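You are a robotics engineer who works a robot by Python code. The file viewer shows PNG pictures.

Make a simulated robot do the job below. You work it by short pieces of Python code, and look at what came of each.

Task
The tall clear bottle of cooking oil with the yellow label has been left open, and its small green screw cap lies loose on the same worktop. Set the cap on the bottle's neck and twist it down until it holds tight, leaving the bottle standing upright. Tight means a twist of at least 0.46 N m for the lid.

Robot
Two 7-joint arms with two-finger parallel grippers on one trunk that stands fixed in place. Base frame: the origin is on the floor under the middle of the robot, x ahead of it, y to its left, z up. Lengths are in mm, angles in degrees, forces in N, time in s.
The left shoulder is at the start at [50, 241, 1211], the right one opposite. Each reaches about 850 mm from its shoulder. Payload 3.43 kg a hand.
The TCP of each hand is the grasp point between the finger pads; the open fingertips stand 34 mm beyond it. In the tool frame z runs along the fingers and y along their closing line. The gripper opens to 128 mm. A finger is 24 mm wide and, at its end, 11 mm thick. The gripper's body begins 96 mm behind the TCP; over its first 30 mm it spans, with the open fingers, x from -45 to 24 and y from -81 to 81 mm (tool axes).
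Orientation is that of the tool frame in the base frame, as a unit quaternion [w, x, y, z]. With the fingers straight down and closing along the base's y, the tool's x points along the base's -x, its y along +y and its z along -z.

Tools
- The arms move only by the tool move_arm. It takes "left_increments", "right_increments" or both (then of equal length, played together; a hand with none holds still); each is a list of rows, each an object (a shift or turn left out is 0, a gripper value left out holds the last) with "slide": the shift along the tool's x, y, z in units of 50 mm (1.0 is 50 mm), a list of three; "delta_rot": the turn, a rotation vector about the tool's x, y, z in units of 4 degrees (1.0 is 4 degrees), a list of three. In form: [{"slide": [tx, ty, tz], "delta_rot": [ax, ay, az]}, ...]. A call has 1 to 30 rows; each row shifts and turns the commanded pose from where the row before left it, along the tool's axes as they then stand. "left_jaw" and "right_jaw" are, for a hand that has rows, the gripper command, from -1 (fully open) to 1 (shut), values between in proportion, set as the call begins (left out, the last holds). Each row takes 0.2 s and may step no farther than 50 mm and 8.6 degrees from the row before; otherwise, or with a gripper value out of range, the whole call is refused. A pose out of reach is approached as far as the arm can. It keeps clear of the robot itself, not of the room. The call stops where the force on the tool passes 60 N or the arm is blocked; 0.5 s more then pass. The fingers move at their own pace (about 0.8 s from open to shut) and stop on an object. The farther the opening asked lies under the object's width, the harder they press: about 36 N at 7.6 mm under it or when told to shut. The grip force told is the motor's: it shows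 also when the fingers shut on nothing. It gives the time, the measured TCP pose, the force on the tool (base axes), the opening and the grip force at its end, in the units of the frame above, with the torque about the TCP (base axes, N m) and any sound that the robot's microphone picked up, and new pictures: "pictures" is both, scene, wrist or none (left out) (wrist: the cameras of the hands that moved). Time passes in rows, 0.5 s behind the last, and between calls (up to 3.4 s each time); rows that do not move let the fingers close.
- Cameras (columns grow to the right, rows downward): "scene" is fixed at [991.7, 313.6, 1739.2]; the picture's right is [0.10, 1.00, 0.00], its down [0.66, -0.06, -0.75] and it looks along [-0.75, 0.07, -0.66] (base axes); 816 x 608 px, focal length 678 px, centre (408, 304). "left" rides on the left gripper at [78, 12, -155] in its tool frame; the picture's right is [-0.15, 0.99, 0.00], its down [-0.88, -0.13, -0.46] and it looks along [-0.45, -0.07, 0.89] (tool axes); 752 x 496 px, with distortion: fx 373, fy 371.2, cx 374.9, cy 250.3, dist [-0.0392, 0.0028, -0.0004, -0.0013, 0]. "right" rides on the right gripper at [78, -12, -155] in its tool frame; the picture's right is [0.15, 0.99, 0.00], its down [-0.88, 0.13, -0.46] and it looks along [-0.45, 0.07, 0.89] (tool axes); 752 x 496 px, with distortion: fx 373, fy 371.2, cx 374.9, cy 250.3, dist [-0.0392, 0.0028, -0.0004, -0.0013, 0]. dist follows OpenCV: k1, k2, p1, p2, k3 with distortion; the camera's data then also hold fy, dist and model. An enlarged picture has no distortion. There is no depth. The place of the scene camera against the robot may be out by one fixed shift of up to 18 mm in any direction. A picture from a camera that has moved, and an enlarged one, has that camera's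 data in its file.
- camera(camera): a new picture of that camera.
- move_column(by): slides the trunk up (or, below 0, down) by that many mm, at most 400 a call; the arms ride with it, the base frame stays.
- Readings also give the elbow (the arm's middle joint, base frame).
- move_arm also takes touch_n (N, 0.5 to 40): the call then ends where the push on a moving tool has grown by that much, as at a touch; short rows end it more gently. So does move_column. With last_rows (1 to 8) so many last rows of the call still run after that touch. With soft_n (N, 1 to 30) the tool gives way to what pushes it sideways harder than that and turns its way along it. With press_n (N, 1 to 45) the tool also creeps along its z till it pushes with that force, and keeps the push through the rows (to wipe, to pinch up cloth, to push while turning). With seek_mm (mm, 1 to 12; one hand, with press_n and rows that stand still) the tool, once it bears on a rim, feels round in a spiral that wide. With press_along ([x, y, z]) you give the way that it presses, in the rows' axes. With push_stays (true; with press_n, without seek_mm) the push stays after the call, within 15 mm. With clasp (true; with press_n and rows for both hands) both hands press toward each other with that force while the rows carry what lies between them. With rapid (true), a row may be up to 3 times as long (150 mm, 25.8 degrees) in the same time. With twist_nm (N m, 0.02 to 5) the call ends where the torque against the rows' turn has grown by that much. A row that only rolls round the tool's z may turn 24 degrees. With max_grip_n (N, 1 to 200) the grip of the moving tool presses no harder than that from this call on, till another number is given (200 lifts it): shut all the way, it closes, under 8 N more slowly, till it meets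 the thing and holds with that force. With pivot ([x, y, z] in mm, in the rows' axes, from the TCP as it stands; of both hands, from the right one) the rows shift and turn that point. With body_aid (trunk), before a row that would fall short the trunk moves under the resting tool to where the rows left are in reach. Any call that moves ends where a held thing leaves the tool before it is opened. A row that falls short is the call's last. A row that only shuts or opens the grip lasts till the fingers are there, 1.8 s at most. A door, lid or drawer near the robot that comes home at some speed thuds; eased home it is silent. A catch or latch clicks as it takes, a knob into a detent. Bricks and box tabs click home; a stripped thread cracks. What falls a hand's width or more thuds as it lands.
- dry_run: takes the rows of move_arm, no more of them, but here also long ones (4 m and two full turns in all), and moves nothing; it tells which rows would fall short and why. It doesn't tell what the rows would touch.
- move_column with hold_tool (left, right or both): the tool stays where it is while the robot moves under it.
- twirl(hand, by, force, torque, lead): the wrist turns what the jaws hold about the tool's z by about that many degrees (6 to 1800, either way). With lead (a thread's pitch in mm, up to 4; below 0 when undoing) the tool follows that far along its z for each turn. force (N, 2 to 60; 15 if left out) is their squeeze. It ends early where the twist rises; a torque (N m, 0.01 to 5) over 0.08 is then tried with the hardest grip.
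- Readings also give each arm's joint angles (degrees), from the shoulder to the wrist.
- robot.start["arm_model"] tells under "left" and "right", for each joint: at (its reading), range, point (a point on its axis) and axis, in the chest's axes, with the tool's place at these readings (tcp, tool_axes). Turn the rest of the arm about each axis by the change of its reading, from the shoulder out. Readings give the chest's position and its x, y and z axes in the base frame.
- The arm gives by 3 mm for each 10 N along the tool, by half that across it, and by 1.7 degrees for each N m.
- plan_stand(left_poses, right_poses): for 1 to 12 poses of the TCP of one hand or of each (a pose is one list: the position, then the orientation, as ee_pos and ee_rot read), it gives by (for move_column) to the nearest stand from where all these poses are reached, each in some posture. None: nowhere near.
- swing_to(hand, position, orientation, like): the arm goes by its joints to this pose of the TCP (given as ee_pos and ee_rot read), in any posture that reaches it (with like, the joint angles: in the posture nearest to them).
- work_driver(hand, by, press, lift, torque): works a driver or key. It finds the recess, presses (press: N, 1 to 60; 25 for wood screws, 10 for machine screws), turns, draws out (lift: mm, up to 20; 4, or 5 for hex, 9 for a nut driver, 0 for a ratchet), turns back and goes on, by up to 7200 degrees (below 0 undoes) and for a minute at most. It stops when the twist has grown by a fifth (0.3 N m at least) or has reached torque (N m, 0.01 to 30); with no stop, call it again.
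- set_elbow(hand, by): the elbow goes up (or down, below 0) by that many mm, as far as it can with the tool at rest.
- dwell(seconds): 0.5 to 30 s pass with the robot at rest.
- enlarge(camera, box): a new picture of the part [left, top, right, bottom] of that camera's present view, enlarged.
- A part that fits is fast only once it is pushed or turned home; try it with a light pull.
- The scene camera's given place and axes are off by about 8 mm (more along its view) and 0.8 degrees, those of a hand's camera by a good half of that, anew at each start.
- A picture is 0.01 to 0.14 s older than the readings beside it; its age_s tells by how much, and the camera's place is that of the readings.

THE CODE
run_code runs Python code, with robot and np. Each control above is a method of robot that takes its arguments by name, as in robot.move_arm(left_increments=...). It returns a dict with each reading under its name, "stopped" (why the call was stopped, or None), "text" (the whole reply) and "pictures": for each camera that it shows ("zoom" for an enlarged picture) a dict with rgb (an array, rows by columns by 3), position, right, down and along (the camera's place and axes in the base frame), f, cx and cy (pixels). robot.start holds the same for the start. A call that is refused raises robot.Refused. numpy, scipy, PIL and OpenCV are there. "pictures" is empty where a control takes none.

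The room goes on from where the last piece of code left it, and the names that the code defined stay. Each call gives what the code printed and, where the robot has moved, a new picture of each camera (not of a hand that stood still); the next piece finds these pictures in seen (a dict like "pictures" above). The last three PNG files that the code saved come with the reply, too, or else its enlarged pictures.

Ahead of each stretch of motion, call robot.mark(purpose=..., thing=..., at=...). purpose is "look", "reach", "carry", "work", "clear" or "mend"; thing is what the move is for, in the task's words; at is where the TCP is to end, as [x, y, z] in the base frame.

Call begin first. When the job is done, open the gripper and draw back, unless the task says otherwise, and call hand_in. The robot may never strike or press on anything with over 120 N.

Request:
begin()

```text
The code runs in /workdir/runs/start0.
time_s: 0.0
left_ee_pos: [168.5, 254.7, 1314.4]
left_ee_rot: [0.0, 0.0, 1.0, 0.0]
left_contact_force: [-0.7, 0.2, 0.4]
left_ft_torque: [-0.02, 0.0, -0.01]
left_finger_gap: 127.9
left_grip_force: 0.0
left_joint angles: [16.8, 130.5, 45.2, 115.4, -19.5, 112.5, -126.5]
left_elbow: [2.1, 465.9, 1417.8]
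right_ee_pos: [372.3, 7.2, 1294.1]
right_ee_rot: [0.0, 0.0, 1.0, 0.001]
right_contact_force: [-0.5, -0.1, -0.5]
right_ft_torque: [0.0, 0.01, 0.02]
right_finger_gap: 128.2
right_grip_force: 0.0
right_joint angles: [129.0, 5.9, -81.3, 71.7, 125.3, -111.7, 75.8]
right_elbow: [291.4, -252.2, 1406.9]
trunk travel left (down, up): [-382.0, 19.0]
chest position: [-1.6, -0.1, 1211.5]
chest axes: [[1.0, 0.0, 0.0], [0.0, 1.0, 0.0], [0.0, 0.0, 1.0]]
at 0 s; pictures: scene, right, left
```

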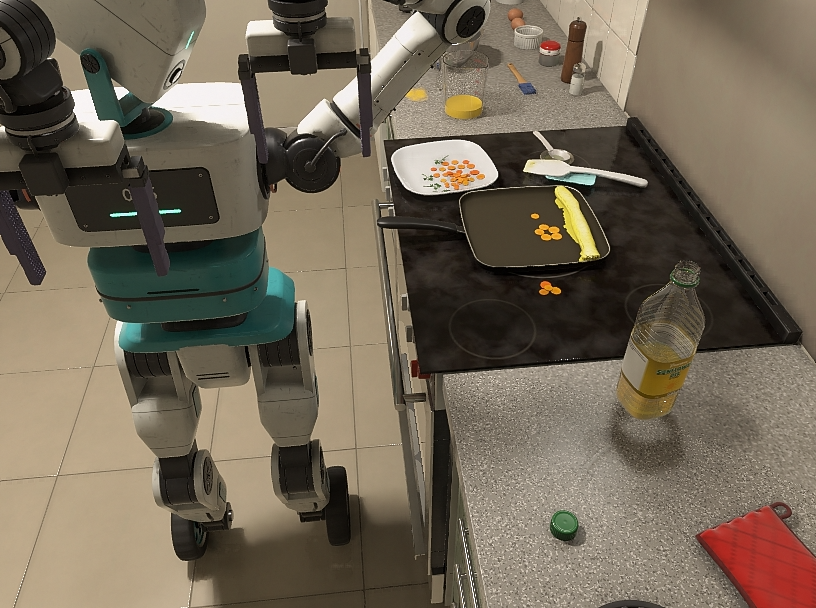

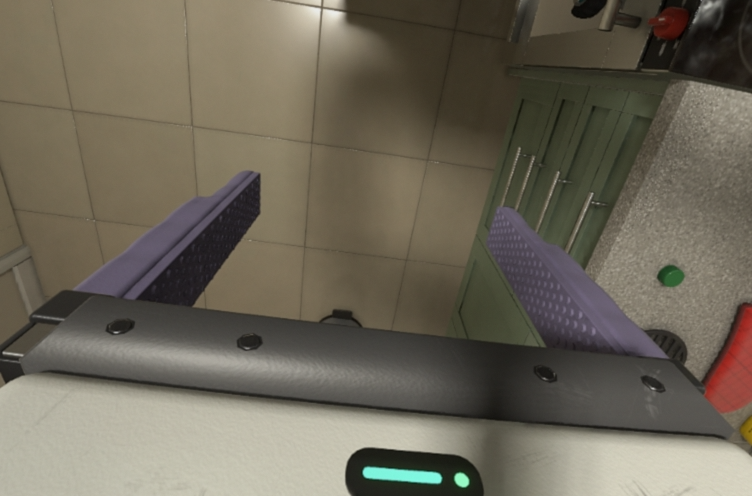

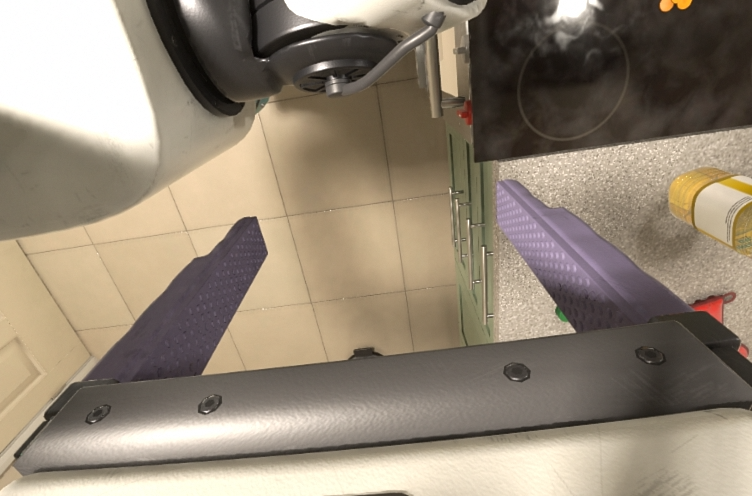

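```python
import json
s=robot.start
for k,v in s.items():
    if k=='pictures':
        for c,p in v.items():
            print(c,{a:(b if a!='rgb' else b.shape) for a,b in p.items()})
    elif k!='text': print(k,v)
from PIL import Image
z1=robot.enlarge(camera='scene',box=[580,245,750,435])
z2=robot.enlarge(camera='scene',box=[520,490,610,560])
z3=robot.enlarge(camera='scene',box=[650,250,720,310])
for z in (z1,z2,z3): print({a:(b if a!='rgb' else b.shape) for a,b in z['pictures']['zoom'].items()})
```

```text
stopped None
time_s 0.0
left_ee_pos [168.5, 254.7, 1314.4]
left_ee_rot [0.0, 0.0, 1.0, 0.0]
left_contact_force [-0.7, 0.2, 0.4]
left_ft_torque [-0.02, 0.0, -0.01]
left_finger_gap 127.9
left_grip_force 0.0
left_joint angles [16.8, 130.5, 45.2, 115.4, -19.5, 112.5, -126.5]
left_elbow [2.1, 465.9, 1417.8]
right_ee_pos [372.3, 7.2, 1294.1]
right_ee_rot [0.0, 0.0, 1.0, 0.001]
right_contact_force [-0.5, -0.1, -0.5]
right_ft_torque [0.0, 0.01, 0.02]
right_finger_gap 128.2
right_grip_force 0.0
right_joint angles [129.0, 5.9, -81.3, 71.7, 125.3, -111.7, 75.8]
right_elbow [291.4, -252.2, 1406.9]
trunk travel left (down, up) [-382.0, 19.0]
chest position [-1.6, -0.1, 1211.5]
chest axes [[1.0, 0.0, 0.0], [0.0, 1.0, 0.0], [0.0, 0.0, 1.0]]
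scene {'position': array([ 991.7,  313.6, 1739.2]), 'right': array([0.0981, 0.9952, 0.    ]), 'down': array([ 0.6559, -0.0647, -0.7521]), 'along': array([-0.7485,  0.0738, -0.659 ]), 'f': 678.5, 'cx': 408.0, 'cy': 304.0, 'age_s': 0.055, 'rgb': (608, 816, 3)}
right {'position': array([ 293.9,   -2. , 1449.3]), 'right': array([-0.1463,  0.9892, -0.0011]), 'down': array([0.88  , 0.1306, 0.4565]), 'along': array([ 0.4517,  0.0658, -0.8897]), 'f': 373.0, 'cx': 374.9, 'cy': 250.3, 'fy': 371.2, 'dist': array([-0.0392,  0.0028, -0.0004, -0.0013,  0.    ]), 'model': 'radial', 'age_s': 0.024, 'rgb': (496, 752, 3)}
left {'position': array([  89.8,  267.3, 1469.7]), 'right': array([ 1.477e-01,  9.890e-01, -9.000e-04]), 'down': array([ 0.8807, -0.1311,  0.4552]), 'along': array([ 0.4501, -0.068 , -0.8904]), 'f': 373.0, 'cx': 374.9, 'cy': 250.3, 'fy': 371.2, 'dist': array([-0.0392,  0.0028, -0.0004, -0.0013,  0.    ]), 'model': 'radial', 'age_s': 0.047, 'rgb': (496, 752, 3)}
arm_model {'left': {'at': [16.81, 130.54, 45.18, 115.4, -19.45, 112.53, -126.49], 'range': [[-66.0, 170.0], [-23.0, 147.0], [-147.0, 147.0], [2.0, 144.0], [-164.0, 164.0], [-115.0, 115.0], [-172.0, 172.0]], 'point': [[50.0, 176.7, 0.0], [50.0, 241.1, 0.0], [32.5, 311.8, 57.9], [2.1, 467.5, 207.3], [55.9, 406.0, 261.5], [168.0, 254.6, 339.7], [168.0, 254.5, 284.7]], 'axis': [[0.0, -1.0, 0.0], [0.9573, 0.0, 0.2892], [0.188, -0.76, -0.6222], [0.834, 0.4581, -0.3076], [-0.5493, 0.7425, -0.3834], [0.8039, 0.5947, -0.0001], [-0.0002, 0.0003, 1.0]], 'slides': [False, False, False, False, False, False, False], 'tcp': [168.0, 254.5, 103.7], 'tool_axes': [[-1.0, 0.0, -0.0002], [0.0, 1.0, -0.0003], [0.0002, -0.0003, -1.0]]}, 'right': {'at': [129.0, 5.94, -81.33, 71.69, 125.31, -111.66, 75.78], 'range': [[-66.0, 170.0], [-23.0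, 147.0], [-147.0, 147.0], [2.0, 144.0], [-164.0, 164.0], [-115.0, 115.0], [-172.0, 172.0]], 'point': [[50.0, -176.8, 0.0], [50.0, -241.2, 0.0], [121.9, -250.8, 58.2], [289.3, -253.6, 197.7], [326.0, -175.2, 243.9], [372.6, 8.5, 319.2], [372.6, 8.5, 264.2]], 'axis': [[0.0, -1.0, 0.0], [0.6293, 0.0, -0.7771], [0.7729, -0.1035, 0.626], [-0.6343, -0.15, 0.7584], [0.2283, 0.9009, 0.3691], [0.9694, -0.2456, 0.0], [0.0, 0.0, -1.0]], 'slides': [False, False, False, False, False, False, False], 'tcp': [372.6, 8.6, 83.2], 'tool_axes': [[-1.0, 0.0, 0.0], [0.0, 1.0, 0.0], [0.0, 0.0, -1.0]]}}
{'position': array([ 991.7,  313.6, 1739.2]), 'right': array([0.0981, 0.9952, 0.    ]), 'down': array([ 0.6559, -0.0647, -0.7521]), 'along': array([-0.7485,  0.0738, -0.659 ]), 'f': 2171.0, 'cx': -414.4, 'cy': 188.8, 'age_s': 0.055, 'rgb': (608, 816, 3)}
{'position': array([ 991.7,  313.6, 1739.2]), 'right': array([0.0981, 0.9952, 0.    ]), 'down': array([ 0.6559, -0.0647, -0.7521]), 'along': array([-0.7485,  0.0738, -0.659 ]), 'f': 5892.8, 'cx': -955.7, 'cy': -1615.5, 'age_s': 0.055, 'rgb': (608, 816, 3)}
{'position': array([ 991.7,  313.6, 1739.2]), 'right': array([0.0981, 0.9952, 0.    ]), 'down': array([ 0.6559, -0.0647, -0.7521]), 'along': array([-0.7485,  0.0738, -0.659 ]), 'f': 6875.0, 'cx': -2398.9, 'cy': 547.2, 'age_s': 0.055, 'rgb': (608, 816, 3)}
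at 0 s; pictures: 002_zoom.png, 003_zoom.png, 004_zoom.png
```

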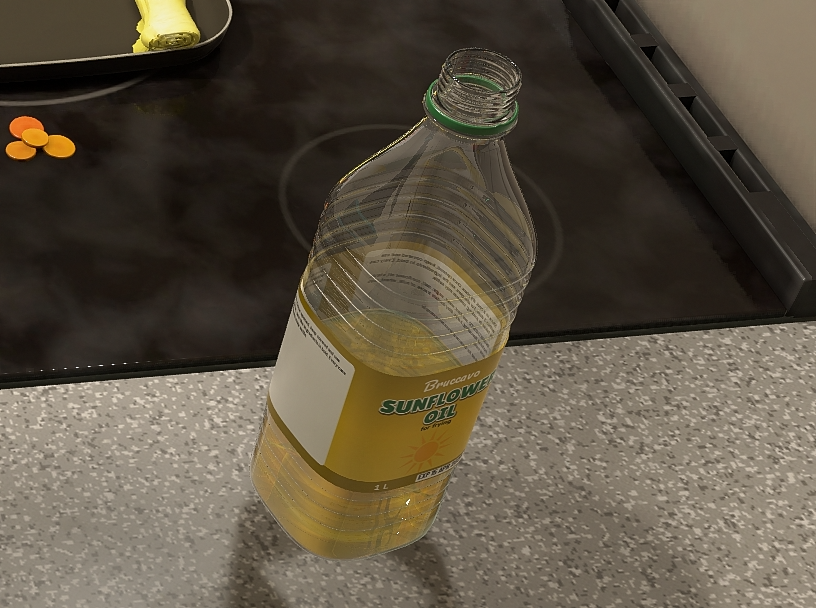

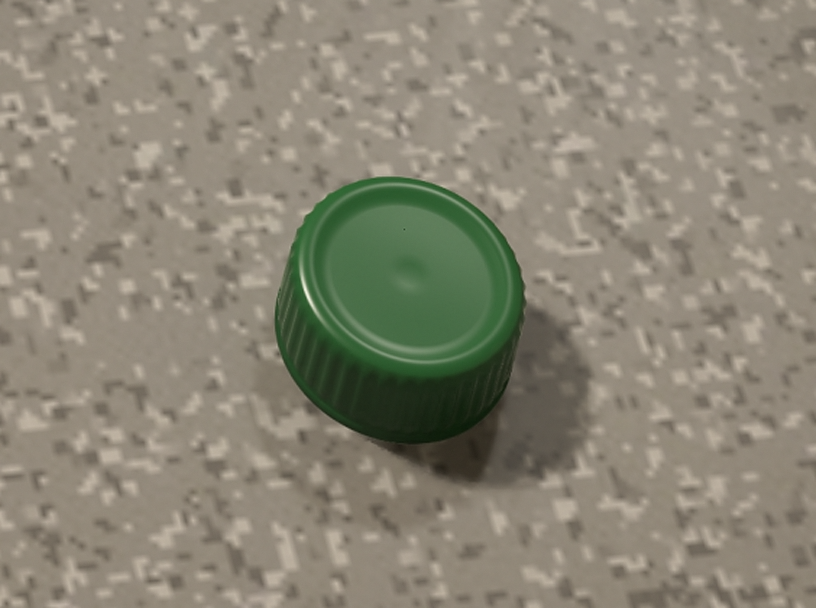

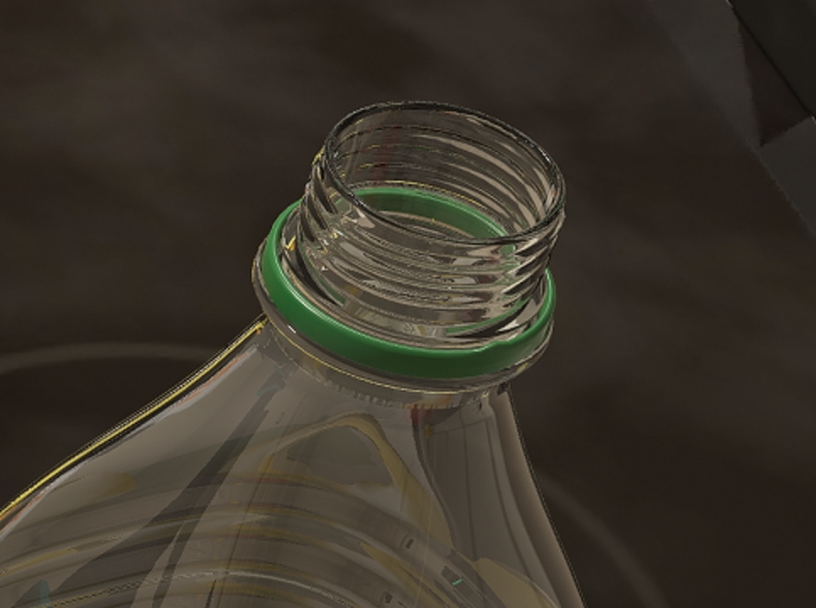

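```python
import cv2
from scipy.spatial.transform import Rotation as Rot
from scipy.optimize import least_squares
def ray(p,u,v):
    if 'dist' in p and p['dist'] is not None:
        K=np.array([[p['f'],0,p['cx']],[0,p.get('fy',p['f']),p['cy']],[0,0,1]])
        x,y=cv2.undistortPoints(np.array([[[u,v]]],float),K,np.array(p['dist'],float))[0,0]
    else:
        x=(u-p['cx'])/p['f']; y=(v-p['cy'])/p.get('fy',p['f'])
    d=x*p['right']+y*p['down']+p['along']
    return np.array(p['position'],float),d/np.linalg.norm(d)
def proj(p,X):
    X=np.atleast_2d(X)-p['position']
    c=np.stack([X@p['right'],X@p['down'],X@p['along']],1)
    if 'dist' in p and p['dist'] is not None:
        K=np.array([[p['f'],0,p['cx']],[0,p.get('fy',p['f']),p['cy']],[0,0,1]])
        return cv2.projectPoints(c,np.zeros(3),np.zeros(3),K,np.array(p['dist'],float))[0][:,0]
    return np.stack([p['cx']+p['f']*c[:,0]/c[:,2],p['cy']+p.get('fy',p['f'])*c[:,1]/c[:,2]],1)
def tri(rays):
    A=np.zeros((3,3));b=np.zeros(3)
    for o,d in rays:
        M=np.eye(3)-np.outer(d,d);A+=M;b+=M@o
    X=np.linalg.solve(A,b)
    return X,[np.linalg.norm(np.cross(X-o,d)) for o,d in rays]
def onz(r,z):
    o,d=r; return o+d*(z-o[2])/d[2]
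Zb,Zc,Zn=[z['pictures']['zoom'] for z in (z1,z2,z3)]
Rc=robot.enlarge(camera='right',box=[630,245,712,305])['pictures']['zoom']
Lb=robot.enlarge(camera='left',box=[632,150,752,270])['pictures']['zoom']
Lc=robot.enlarge(camera='left',box=[520,280,610,345])['pictures']['zoom']
print({a:(b if a!='rgb' else b.shape) for a,b in Rc.items()})
P0=robot.start['pictures']
print(tri([ray(Zc,410,272),ray(P0['right'],673,276)]))
```

```text
{'position': array([ 293.9,   -2. , 1449.3]), 'right': array([-0.1463,  0.9892, -0.0011]), 'down': array([0.88  , 0.1306, 0.4565]), 'along': array([ 0.4517,  0.0658, -0.8897]), 'f': 2968.7, 'cx': -2054.2, 'cy': 42.5, 'age_s': 0.024, 'rgb': (497, 752, 3)}
(array([533.07923969, 560.4237034 , 921.57261505]), [np.float64(12.642671567919509), np.float64(12.642671567919525)])
at 0 s; pictures: 005_zoom.png, 006_zoom.png, 007_zoom.png
```

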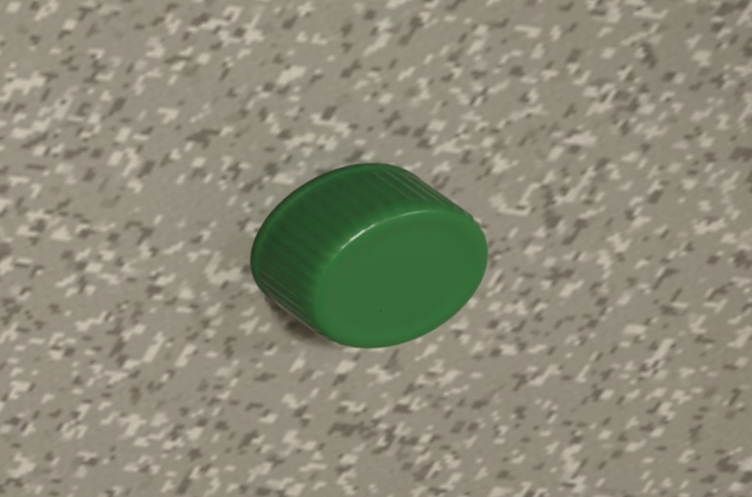

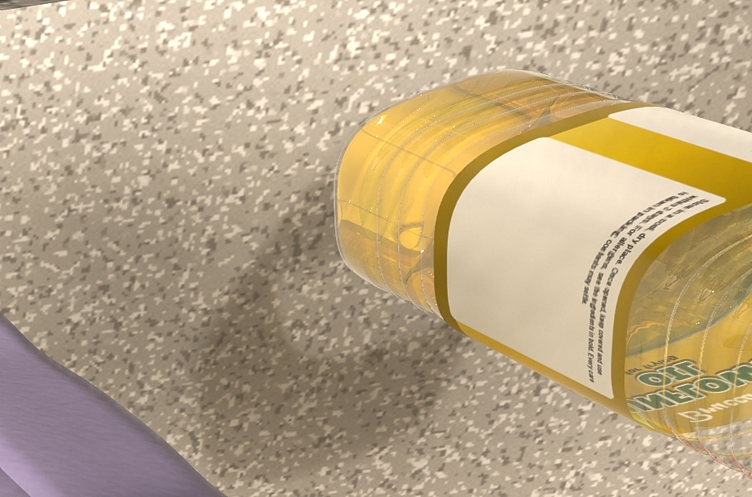

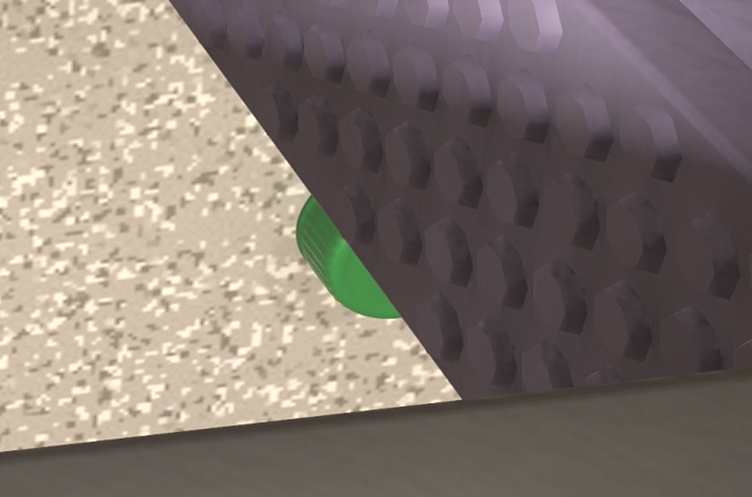

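```python
def Z(cam,box): return robot.enlarge(camera=cam,box=[int(b) for b in box])['pictures']['zoom']
def ortho(p,x0,x1,y0,y1,z,res=1.0):
    xs=np.arange(x0,x1,res);ys=np.arange(y0,y1,res)
    Y,X=np.meshgrid(ys,xs)
    uv=proj(p,np.stack([X.ravel(),Y.ravel(),np.full(X.size,z)],1)).astype(np.float32)
    return cv2.remap(p['rgb'],uv[:,0].reshape(X.shape),uv[:,1].reshape(X.shape),cv2.INTER_LINEAR)
Sw=Z('scene',[400,280,816,608]); Lw=Z('left',[440,0,752,340]); Rw=Z('right',[560,0,752,400])
ims=[ortho(p,0,700,380,900,900) for p in (Sw,Lw,Rw)]
Image.fromarray(np.hstack(ims)).save('ortho.png')
Sf1=Z('scene',[220,30,400,175]); Sf2=Z('scene',[0,150,200,300])
Image.fromarray(Sf1['rgb']).save('f1.png');Image.fromarray(Sf2['rgb']).save('f2.png')
```

```text
at 0 s; pictures: ortho.png, f1.png, f2.png
```

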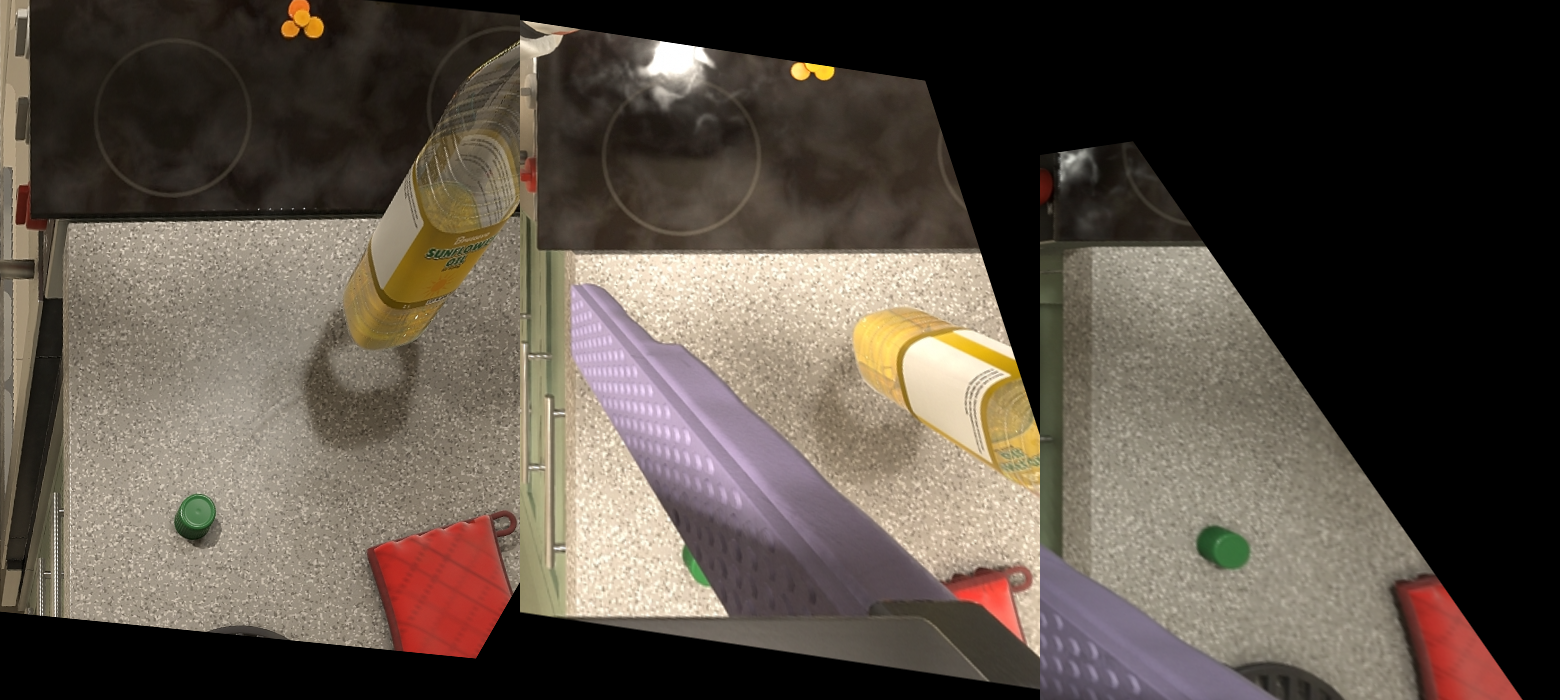

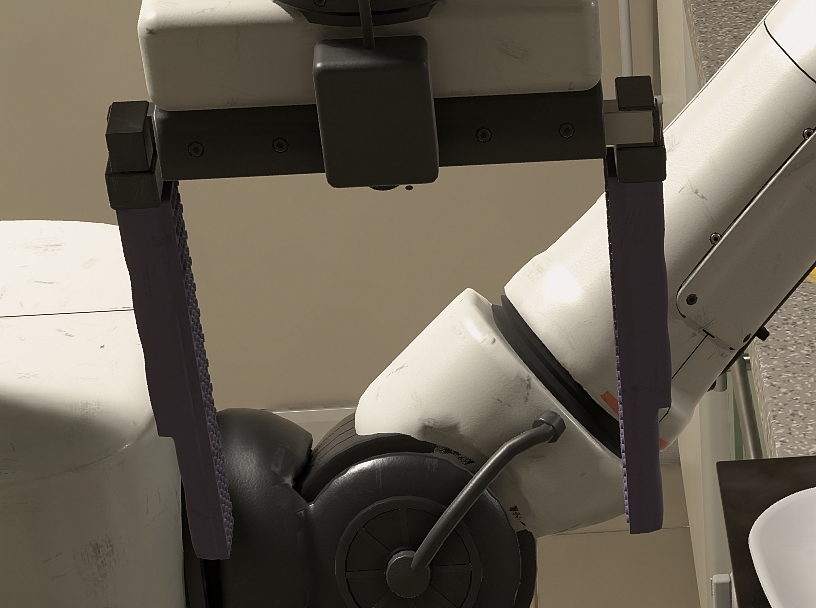

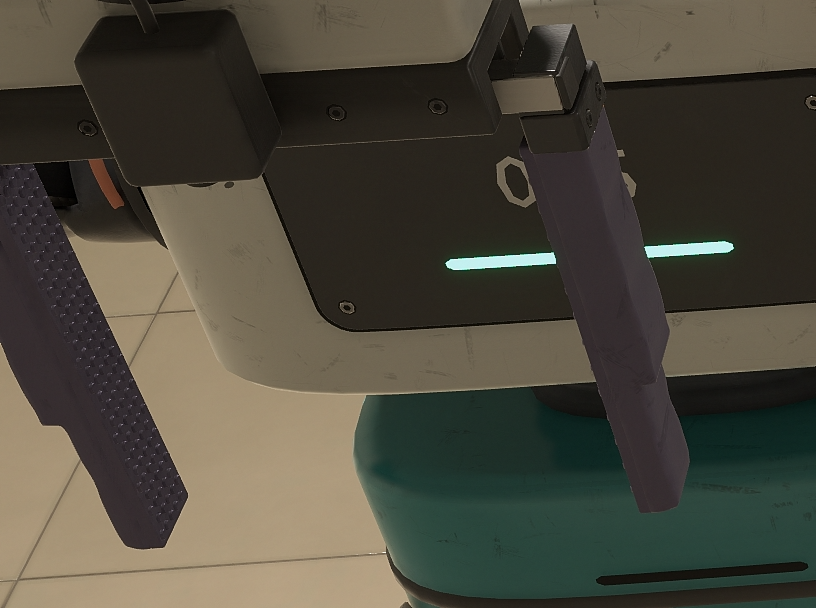

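```python
def Rq(q): return Rot.from_quat([q[1],q[2],q[3],q[0]])
def qR(R):
    q=R.as_quat(); return [q[3],q[0],q[1],q[2]]
def bp(im,s1=0.8,s2=5):
    g=cv2.cvtColor(im,cv2.COLOR_RGB2GRAY).astype(np.float32)
    return cv2.GaussianBlur(g,(0,0),s1)-cv2.GaussianBlur(g,(0,0),s2)
def match(pa,pb,z,box=(200,720,430,900),w=20,sr=55,step=35,thr=0.45,res=1.0):
    x0,x1,y0,y1=box
    ia,ib=ortho(pa,*box,z,res),ortho(pb,*box,z,res)
    A,B=bp(ia),bp(ib); A=np.clip(A,-25,25);B=np.clip(B,-25,25)
    out=[]
    for i in range(w,A.shape[0]-w,step):
        for j in range(w,A.shape[1]-w,step):
            if (ia[i-w:i+w+1,j-w:j+w+1].min(2)<25).any(): continue
            T=A[i-w:i+w+1,j-w:j+w+1]
            i0,j0=max(0,i-w-sr),max(0,j-w-sr)
            S=B[i0:i+w+sr+1,j0:j+w+sr+1]
            r=cv2.matchTemplate(S,T,cv2.TM_CCOEFF_NORMED)
            _,m,_,(b,a)=cv2.minMaxLoc(r)
            r2=r.copy();r2[max(0,a-4):a+5,max(0,b-4):b+5]=0
            if m<thr or r2.max()>0.7*m or a in(0,r.shape[0]-1) or b in (0,r.shape[1]-1): continue
            da=0.5*(r[a-1,b]-r[a+1,b])/(r[a-1,b]-2*m+r[a+1,b]); db=0.5*(r[a,b-1]-r[a,b+1])/(r[a,b-1]-2*m+r[a,b+1])
            Xa=[x0+i*res,y0+j*res,z];Xb=[x0+(i0+a+da+w)*res,y0+(j0+b+db+w)*res,z]
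            out.append((proj(pa,Xa)[0],proj(pb,Xb)[0],np.array(Xa),np.array(Xb)-Xa,m))
    return out
mSL=match(Sw,Lw,900);mSR=match(Sw,Rw,900);mLR=match(Lw,Rw,900)
for m in (mSL,mSR,mLR):
    print(len(m))
    for a in m[::max(1,len(m)//10)]: print(a[2],a[3].round(1),round(a[4],2))
for h,p in (('left',Sf1),('right',Sf2)):
    T=np.array(s[h+'_ee_pos']);R=Rq(s[h+'_ee_rot'])
    print(proj(p,T+R.apply([[-11,-64,34],[11,-64,34],[-11,64,34]])))
Lf1=Z('left',[190,190,310,290]);Lf2=Z('left',[460,160,580,260])
```

```text
50
[255. 485. 900.] [ 31.6 -12.8   0. ] 0.48
[255. 660. 900.] [ 33.7 -11.6   0. ] 0.91
[290. 625. 900.] [ 33.2 -11.8   0. ] 0.95
[325. 625. 900.] [ 33.1 -11.8   0. ] 0.96
[360. 660. 900.] [ 33.5 -11.6   0. ] 0.82
[395. 695. 900.] [ 33.9 -11.3   0. ] 0.87
[430. 695. 900.] [ 33.7 -11.1   0. ] 0.59
[465. 485. 900.] [ 31.6 -12.9   0. ] 0.9
[465. 870. 900.] [ 35.7 -10.3   0. ] 0.92
[500. 835. 900.] [ 35.4 -10.4   0. ] 0.81
68
[255. 485. 900.] [ 23.8 -16.1   0. ] 0.94
[290. 555. 900.] [ 24.3 -16.8   0. ] 0.92
[360. 485. 900.] [ 22.7 -16.7   0. ] 0.91
[395. 485. 900.] [ 22.4 -17.    0. ] 0.91
[430. 520. 900.] [ 22.3 -17.6   0. ] 0.87
[430. 730. 900.] [-35. -15.   0.] 0.72
[465. 660. 900.] [ 23.4 -19.    0. ] 0.8
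[500. 625. 900.] [ 22.7 -18.7   0. ] 0.86
[535. 520. 900.] [ 21.5 -18.2   0. ] 0.87
[570. 520. 900.] [ 21.2 -18.4   0. ] 0.87
[570. 730. 900.] [ 22.7 -20.6   0. ] 0.68
[605. 695. 900.] [ 22.1 -20.3   0. ] 0.81
20
[255. 695. 900.] [ 42. -45.   0.] 0.58
[290. 520. 900.] [-7.8 -4.   0. ] 0.93
[325. 520. 900.] [-8.1 -4.3  0. ] 0.7
[325. 625. 900.] [-34.   16.9   0. ] 0.61
[360. 590. 900.] [-8.3 -5.7  0. ] 0.74
[430. 660. 900.] [-50.   43.9   0. ] 0.49
[465. 485. 900.] [-9.5 -4.6  0. ] 0.59
[535. 485. 900.] [-10.1  -5.    0. ] 0.95
[570. 485. 900.] [-10.5  -5.2   0. ] 0.91
[605. 835. 900.] [-43.9  -4.2   0. ] 1.0
[[181.29969371 581.62976933]
 [186.05050767 547.0766251 ]
 [585.85318546 561.64328861]]
[[ 70.64923199 569.99705722]
 [ 97.13057331 518.98088109]
 [555.28004989 539.72276618]]
at 0 s; pictures: 013_zoom.png, 014_zoom.png
```

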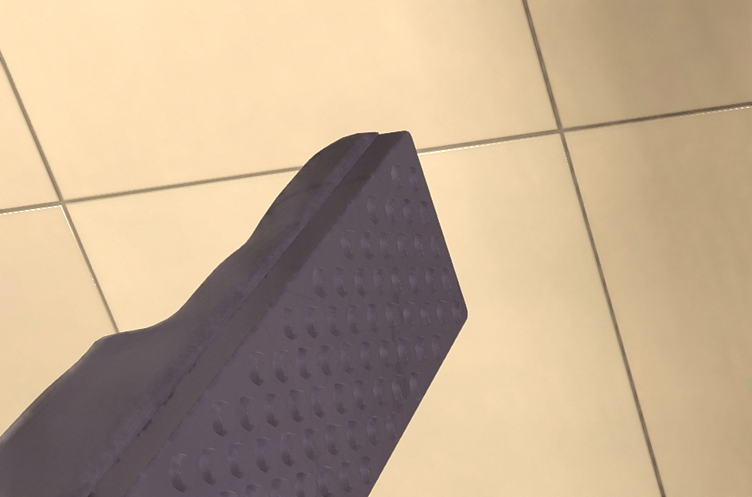

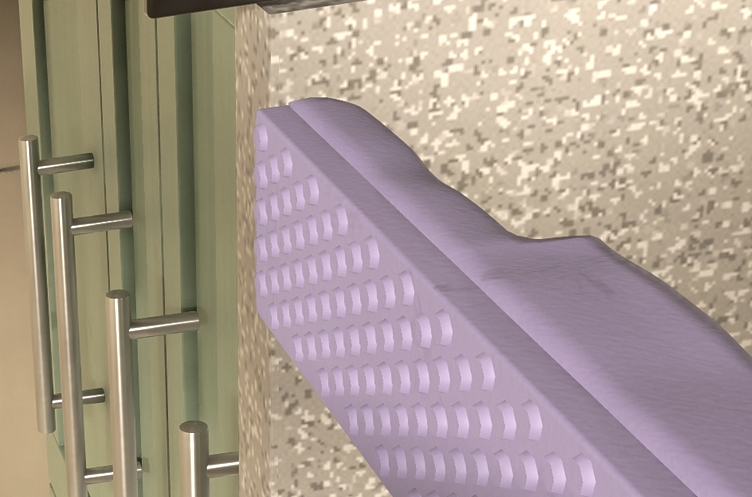

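```python
def corr(p,c):
    # c: 3 shift (camera axes, mm), 3 rot (camera axes, deg)
    M=np.stack([p['right'],p['down'],p['along']],1)
    U,_,Vt=np.linalg.svd(M);M=U@Vt
    q=dict(p); q['position']=p['position']+M@c[:3]
    M2=M@Rot.from_rotvec(np.radians(c[3:6])).as_matrix()
    q['right'],q['down'],q['along']=M2.T
    return q
def inl(m,tol=5):
    d=np.array([a[3] for a in m]);w=np.array([a[4] for a in m])
    sc=[(w*(np.linalg.norm(d-x,axis=1)<tol)).sum() for x in d]
    md=d[int(np.argmax(sc))]
    return [a for a in m if np.linalg.norm(a[3]-md)<tol]
pairs=[('s',Sw,'l',Lw,inl(mSL)),('s',Sw,'r',Rw,inl(mSR))]
TL,RL=np.array(s['left_ee_pos']),Rq(s['left_ee_rot']);TR,RR=np.array(s['right_ee_pos']),Rq(s['right_ee_rot'])
# (cam,pic,T,R,sx,sy,halfgap,u,v,sigma mm)
fing=[('s',Sf1,TL,RL,-1,-1,64,228,558,1),('s',Sf1,TL,RL,-1,1,64,631,533,1),
('s',Sf2,TR,RR,-1,-1,64,163,547,1),('s',Sf2,TR,RR,1,-1,64,187,495,1),('s',Sf2,TR,RR,-1,1,64,641,512,1),
('l',Lf1,TL,RL,1,-1,64,410,131,.3),('l',Lf1,TL,RL,-1,-1,64,468,316,.3),('l',Lf2,TL,RL,1,1,64,257,110,.3),('l',Lf2,TL,RL,-1,1,64,258,311,.3)]
def unpack(x): return {'s':x[0:6],'l':x[6:12],'r':x[12:18]},x[18],x[19],x[20],x[21]
def resid(x):
    C,zt,hw,tz,dg=unpack(x);r=[]
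    r+=list(C['s']/[10,10,12,.5,.5,.5])+list(C['l']/[2.5,2.5,3.5,.3,.3,.3])+list(C['r']/[2.5,2.5,3.5,.3,.3,.3])+[(hw-10)/3,(tz-34)/0.7,dg/1]
    for a,pa,b,pb,m in pairs:
        qa,qb=corr(pa,C[a]),corr(pb,C[b])
        for k in m[::2]: r+=list((onz(ray(qa,*k[0]),zt)-onz(ray(qb,*k[1]),zt))[:2]/0.4)
    for c,p,T,R,sx,sy,hg,u,v,sg in fing:
        q=corr(p,C[c]);X=T+R.apply([sx*hw,sy*(hg+dg),tz])
        r+=list((proj(q,X)[0]-[u,v])*((X-q['position'])@q['along'])/q['f']/sg)
    return np.array(r)
x0=np.r_[np.zeros(18),900,10,34,0]
sol=least_squares(resid,x0,loss='soft_l1');xc=sol.x
np.set_printoptions(suppress=True,precision=2,linewidth=150)
C,zt,*_=unpack(xc);print(unpack(xc),sol.cost);print(np.sqrt(np.diag(np.linalg.inv(sol.jac.T@sol.jac))))
print(resid(xc)[-18:])
cap,e=tri([ray(corr(Zc,C['s']),410,272),ray(corr(Rc,C['r']),401,279)]);print(cap,e)
def circ(p,pts,z):
    X=np.array([onz(ray(p,*a),z)[:2] for a in pts])
    f=least_squares(lambda c:np.linalg.norm(X-c[:2],axis=1)-c[2],np.r_[X.mean(0),15]);return f.x,np.abs(f.fun).max()
print(circ(corr(Zc,C['s']),[(390,177),(296,255),(524,295),(430,377),(320,202),(490,222)],cap[2]-1))
rim=[(410,101),(324,152),(566,192),(480,243),(350,114),(510,126),(380,216)]
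for z in (1140,1160,1180,1200): print(z,circ(corr(Zn,C['s']),rim,z))
ims=[ortho(p,250,450,660,880,zt,0.4) for p in (corr(Zb,C['s']),corr(Lb,C['l']))]
Image.fromarray(np.hstack(ims)).save('ortho.png')
```

```text
({'s': array([-12.22,   3.31, -22.26,  -0.68,  -0.11,   0.67]), 'l': array([-0.92,  1.08,  0.99, -0.21, -0.29,  0.15]), 'r': array([-3.4 ,  4.98, -1.09, -0.36,  0.05,  0.18])}, np.float64(907.9599820426715), np.float64(11.716939270736873), np.float64(34.13425454688038), np.float64(1.0257883497477525)) 9.789028295888631
[2.41 1.81 2.5  0.11 0.14 0.08 0.38 0.55 1.41 0.11 0.09 0.1  1.12 1.56 1.53 0.08 0.11 0.12 1.78 0.17 0.7  0.43]
[ 0.23  0.25 -0.31  0.32 -0.33 -0.05 -0.2  -0.3  -0.84 -0.15 -0.21  0.09  0.34 -0.13  0.1   0.12  0.01 -0.02]
[551.36 551.02 925.96] [np.float64(0.018203144001041834), np.float64(0.01820314400088619)]
(array([551.41, 550.95,  17.14]), np.float64(0.32929600359483047))
1140 (array([298.47, 770.81,  15.99]), np.float64(0.3348215747081298))
1160 (array([321.72, 755.39,  15.47]), np.float64(0.323868628910871))
1180 (array([344.97, 739.98,  14.94]), np.float64(0.3129156830565982))
1200 (array([368.23, 724.56,  14.42]), np.float64(0.3019627372718787))
at 0 s; pictures: ortho.png
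```

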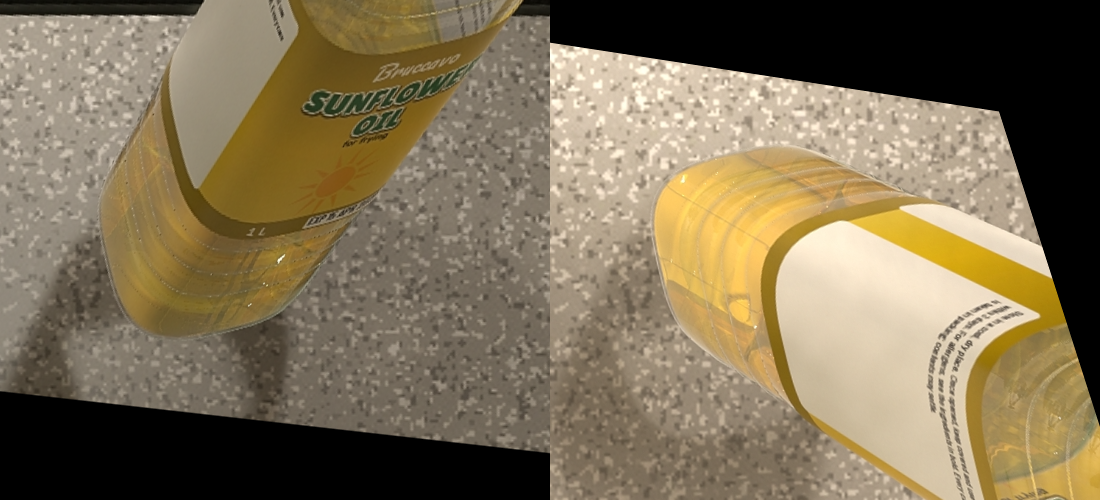

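```python
AM=s['arm_model'];CH=np.array(s['chest position'])
def fk(h,q,ch=None):
    m=AM[h];R=np.eye(3);t=np.zeros(3);pts=[]
    ch=CH if ch is None else ch
    for i in range(7):
        p=np.array(m['point'][i]);a=np.array(m['axis'][i]);a=a/np.linalg.norm(a)
        pts.append(R@p+t+ch)
        Ri=cv2.Rodrigues(a*np.radians(q[i]-m['at'][i]))[0]
        t=R@(p-Ri@p)+t;R=R@Ri
    return R@np.array(m['tcp'])+t+ch,R@np.array(m['tool_axes']).T,np.array(pts)
for e in (2,10,15,20,25,30,40,60):
    q=list(AM['left']['at']);q[3]=e;p=fk('left',q)[2];print(e,np.linalg.norm(p[5]-p[1]))
def tool(az,tilt,roll=0):
    # fingers lean by tilt from straight down toward azimuth az; roll 0: camera on the near/under side
    return Rot.from_euler('z',az,degrees=True)*Rot.from_euler('y',180-tilt,degrees=True)*Rot.from_euler('z',roll,degrees=True)
def ps(h,p,R):
    try:
        r=robot.plan_stand(**{h+'_poses':[[float(a) for a in list(p)+qR(R)]]});return r['text']
    except robot.Refused as e: return 'REF '+str(e)
for t in (0,5,10,20): print('L neck tilt',t,ps('left',np.array([345,740,1187])-34*tool(59,t).apply([0,0,1]),tool(59,t)))
for d in (10,20,30,40): print('L nearer',d,ps('left',[345-.51*d,740-.86*d,1212],tool(59,0)))
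print('L cap',ps('left',[551,551,945],tool(30,0)))
for x in (300,350,400):
  for y in (350,400,430,460):
    print('R',x,y,ps('right',[x,y,1060],tool(90,90,180)))
```

```text
2 610.610202031531
10 611.1702172700794
15 610.008162910486
20 607.6852402680844
25 604.2058748111799
30 599.5766952871257
40 586.9063463185008
60 548.3003361373135
L neck tilt 0 by: None
L neck tilt 5 by: None
L neck tilt 10 by: None
L neck tilt 20 by: 0.0
L nearer 10 by: None
L nearer 20 by: None
L nearer 30 by: None
L nearer 40 by: None
L cap by: None
R 300 350 by: 0.0
R 300 400 by: -100.0
R 300 430 by: None
R 300 460 by: None
R 350 350 by: 0.0
R 350 400 by: -100.0
R 350 430 by: None
R 350 460 by: None
R 400 350 by: -100.0
R 400 400 by: -200.0
R 400 430 by: None
R 400 460 by: None
at 0 s; pictures: scene
```

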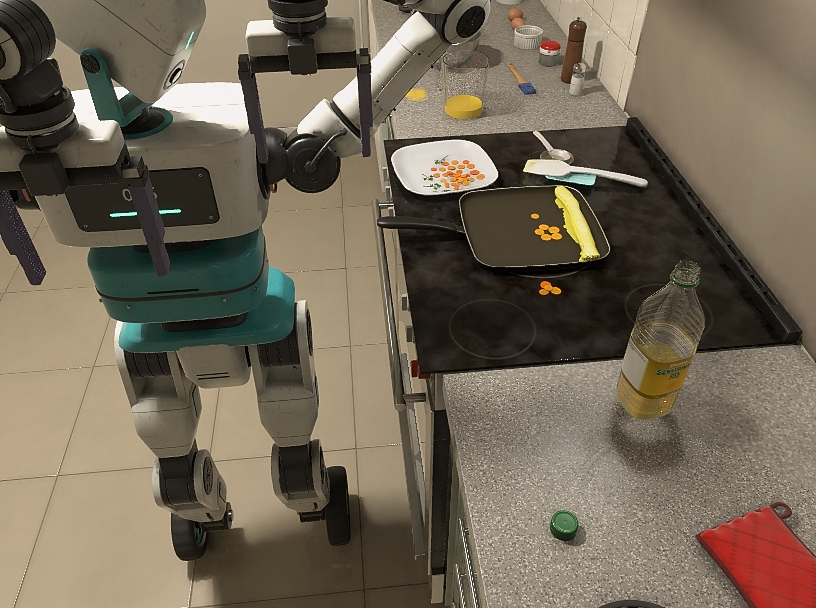

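```python
def rows_from(poses):
    out=[]
    for (p0,R0),(p1,R1) in zip(poses[:-1],poses[1:]):
        out.append({'slide':[float(a) for a in R0.inv().apply(np.array(p1)-p0)/50],'delta_rot':[float(a) for a in (R0.inv()*R1).as_rotvec(degrees=True)/4]})
    return out
def line(a,b,n,ease=False):
    t=np.linspace(0,1,n+1)
    if ease: t=0.35*t+0.65*(3*t**2-2*t**3)
    w=(a[1].inv()*b[1]).as_rotvec()
    return [(np.array(a[0],float)+(np.array(b[0],float)-a[0])*k,a[1]*Rot.from_rotvec(w*k)) for k in t]
def dry(L=None,R=None):
    kw={}
    if L: kw['left_increments']=rows_from(L)
    if R: kw['right_increments']=rows_from(R)
    try: return robot.dry_run(**kw)['text']
    except robot.Refused as e: return 'REF '+str(e)
L0=(TL,RL);R0=(TR,RR)
for t in (0,3,6,10,15):
    R=tool(30,t);print('cap',t,dry(line(L0,(np.array([551,551,912])-34*R.apply([0,0,1]),R),15)))
for t in (0,5,10,15,20):
    R=tool(59,t);print('neck',t,dry(line(L0,(np.array([345,740,1190])-34*R.apply([0,0,1]),R),15)))
for d in (20,30,40,60,80): print('near',d,dry(line(L0,([345-.51*d,740-.86*d,1202],tool(59,0)),15)))
for y in (300,350,400,430): print('R',y,dry(R=line(R0,([350,y,1070],tool(90,90,0)),20)),dry(R=line(R0,([350,y,1070],tool(90,90,180)),20)))
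```

```text
cap 0 left hand would fall short: row 15 (row 15: joint 1, 7 at its end (1 is at the shoulder); short by 12.0 mm and 1.0 degrees; another posture of the arm reaches the last pose; with body_aid the robot looks for a place from which the rows are in reach)
cap 3 every row is in reach
cap 6 every row is in reach
cap 10 every row is in reach
cap 15 every row is in reach
neck 0 left hand would fall short: row 15 (row 15: joint 7 at its end (1 is at the shoulder); short by 30.0 mm and 3.0 degrees; no clear posture reaches the last pose from here; it does with the tool turned by [29.0, 7.0, 0.0] degrees about the base axes; with body_aid the robot looks for a place from which the rows are in reach)
neck 5 every row is in reach
neck 10 every row is in reach
neck 15 every row is in reach
neck 20 every row is in reach
near 20 every row is in reach
near 30 every row is in reach
near 40 every row is in reach
near 60 every row is in reach
near 80 every row is in reach
R 300 every row is in reach every row is in reach
R 350 every row is in reach every row is in reach
R 400 right hand would fall short: row 20 (row 20: the arm would meet the robot's body; short by 4.0 mm and 1.0 degrees; the last pose is in reach with the trunk moved by -50.0 mm; with body_aid the robot looks for a place from which the rows are in reach) right hand would fall short: row 20 (row 20: the arm would meet the robot's body; short by 7.0 mm and 2.0 degrees; the last pose is in reach with the trunk moved by -50.0 mm; with body_aid the robot looks for a place from which the rows are in reach)
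R 430 right hand would fall short: row 19, 20 (row 19: the arm would meet the robot's body; short by 9.0 mm and 2.0 degrees; no clear posture reaches the last pose from here; with body_aid the robot looks for a place from which the rows are in reach) right hand would fall short: row 19, 20 (row 19: the arm would meet the robot's body; short by 14.0 mm and 3.0 degrees; no clear posture reaches the last pose from here; with body_aid the robot looks for a place from which the rows are in reach)
at 0 s; pictures: scene
```

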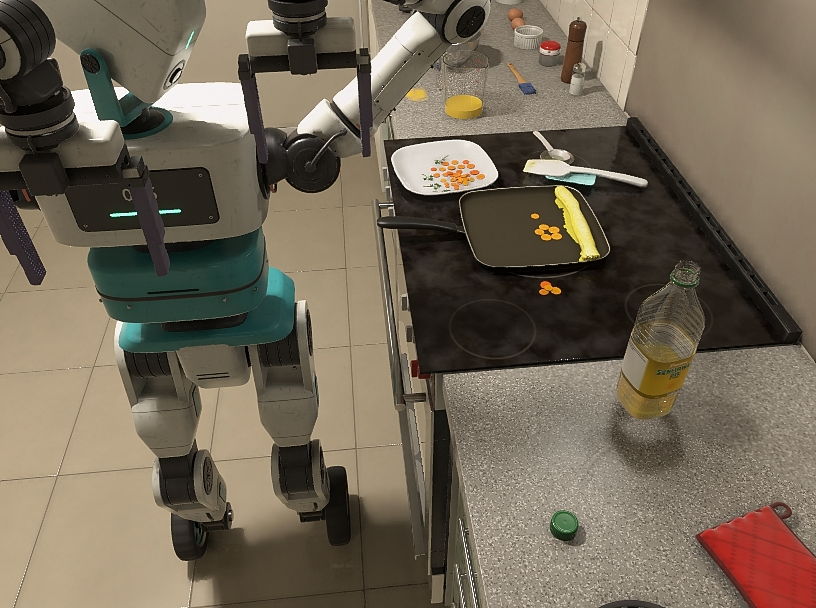

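```python
Sb1=Z('scene',[600,330,720,425]);Sb2=Z('scene',[610,255,730,360])
def grid(p,name,step=50,pts=None,curves=None):
    im=p['rgb'].copy()
    if step:
        for u in range(0,im.shape[1],step):
            for v in range(0,im.shape[0],step): cv2.circle(im,(u,v),1,(0,255,255),-1)
    if pts is not None:
        for u,v in pts: cv2.drawMarker(im,(int(round(u)),int(round(v))),(255,0,0),cv2.MARKER_CROSS,9,1)
    for c in (curves or []):
        for u,v in c: cv2.circle(im,(int(round(u*4)),int(round(v*4))),4,(255,0,255),-1,cv2.LINE_AA,2)
    if name: Image.fromarray(im).save(name)
    return im
grid(Sb1,'a.png');grid(Sb2,'b.png');_=grid(Lb,'c.png')
```

```text
at 0 s; pictures: a.png, b.png, c.png
```

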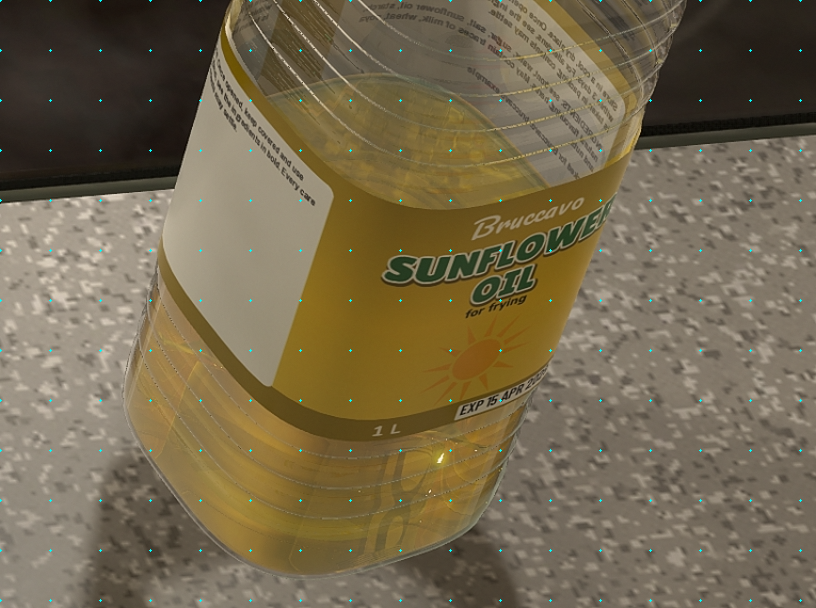

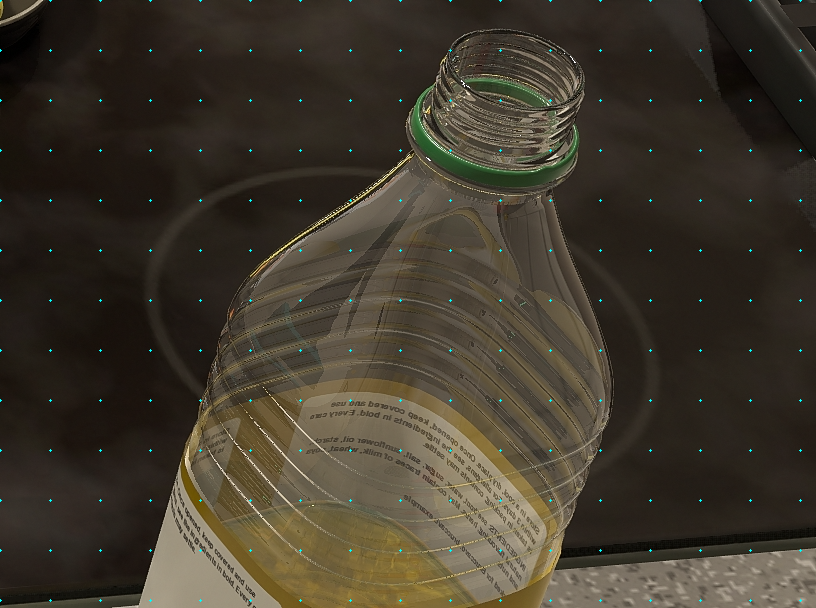

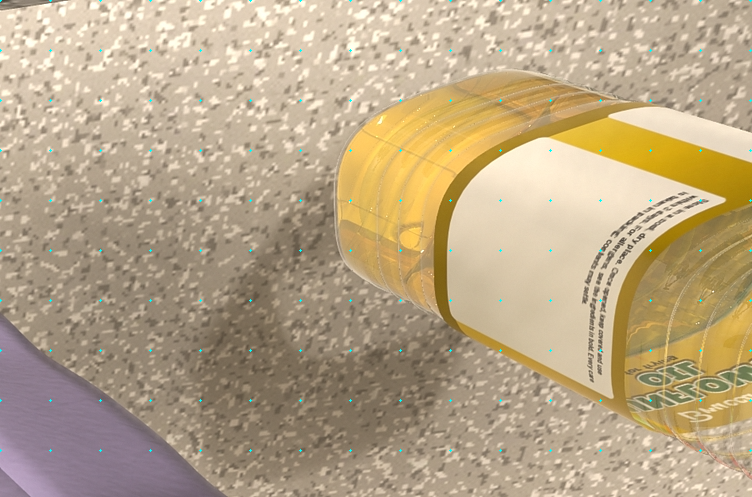

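```python
lo=[(Sb1,'s',[(160,292),(200,350),(250,402),(300,430),(350,441),(400,440),(450,428),(500,411)]),(Lb,'l',[(437,305),(434,250),(438,205),(455,175),(500,144),(550,121),(600,106)])]
hi=[(Sb1,'s',[(231,45),(262,92),(300,140),(350,183),(400,204),(450,209),(500,202),(550,188),(600,170)]),(Sb2,'s',[(300,385),(360,377),(430,388),(500,440),(550,503)]),(Lb,'l',[(624,390),(629,320),(637,275),(655,245),(700,221),(750,206)])]
def sq(X,c):
    d=Rot.from_euler('z',-c[2],degrees=True).apply(X-[c[0],c[1],0])
    return (abs(d[0])**c[4]+abs(d[1])**c[4])**(1/c[4])-c[3]
def rb(c):
    return [sq(onz(ray(corr(p,C[k]),*a),z),c) for S,z in ((lo,c[5]),(hi,c[6])) for p,k,pts in S for a in pts]
fb=least_squares(rb,[345,740,17,37,4,965,1050]);print(fb.x,np.abs(fb.fun).max())
print(tri([ray(corr(Sb1,C['s']),332,188),ray(corr(Lb,C['l']),612,398)]))
B=fb.x
def sqc(z,c=B):
    t=np.linspace(0,2*np.pi,80);r=c[3]/(abs(np.cos(t))**c[4]+abs(np.sin(t))**c[4])**(1/c[4]);t=t+np.radians(c[2])
    return np.stack([c[0]+r*np.cos(t),c[1]+r*np.sin(t),0*t+z],1)
for z in (1175,1180,1185): print(z,circ(corr(Zn,C['s']),rim,z))
ringtop=[(270,248),(283,288),(330,324),(400,347),(470,349),(530,326),(552,290),(290,207)]
ringbot=[(260,268),(275,305),(330,350),(400,374),(470,375),(525,352)]
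for z in (1155,1160,1165): print('ringtop',z,circ(corr(Zn,C['s']),ringtop,z))
for z in (1155,1160): print('ringbot',z,circ(corr(Zn,C['s']),ringbot,z))
_=grid(Zb,'a.png',0,curves=[proj(corr(Zb,C['s']),sqc(z)) for z in (912,1080,1100)])
```

```text
[ 347.36  738.73   12.77   41.25    3.34  964.52 1043.7 ] 2.6097359850318824
(array([ 376.51,  705.32, 1038.17]), [np.float64(0.13367270823146), np.float64(0.13367270823155258)])
1175 (array([339.16, 743.83,  15.07]), np.float64(0.3156539195399919))
1180 (array([344.97, 739.98,  14.94]), np.float64(0.3129156830565982))
1185 (array([350.79, 736.12,  14.81]), np.float64(0.310177446631835))
ringtop 1155 (array([335.11, 745.84,  18.02]), np.float64(0.5456954450515568))
ringtop 1160 (array([340.76, 742.1 ,  17.87]), np.float64(0.5411203931537862))
ringtop 1165 (array([346.42, 738.36,  17.72]), np.float64(0.5365453413053771))
ringbot 1155 (array([339.73, 743.  ,  18.14]), np.float64(0.0957073562077646))
ringbot 1160 (array([345.34, 739.28,  17.99]), np.float64(0.09490495599368032))
at 0 s; pictures: a.png
```

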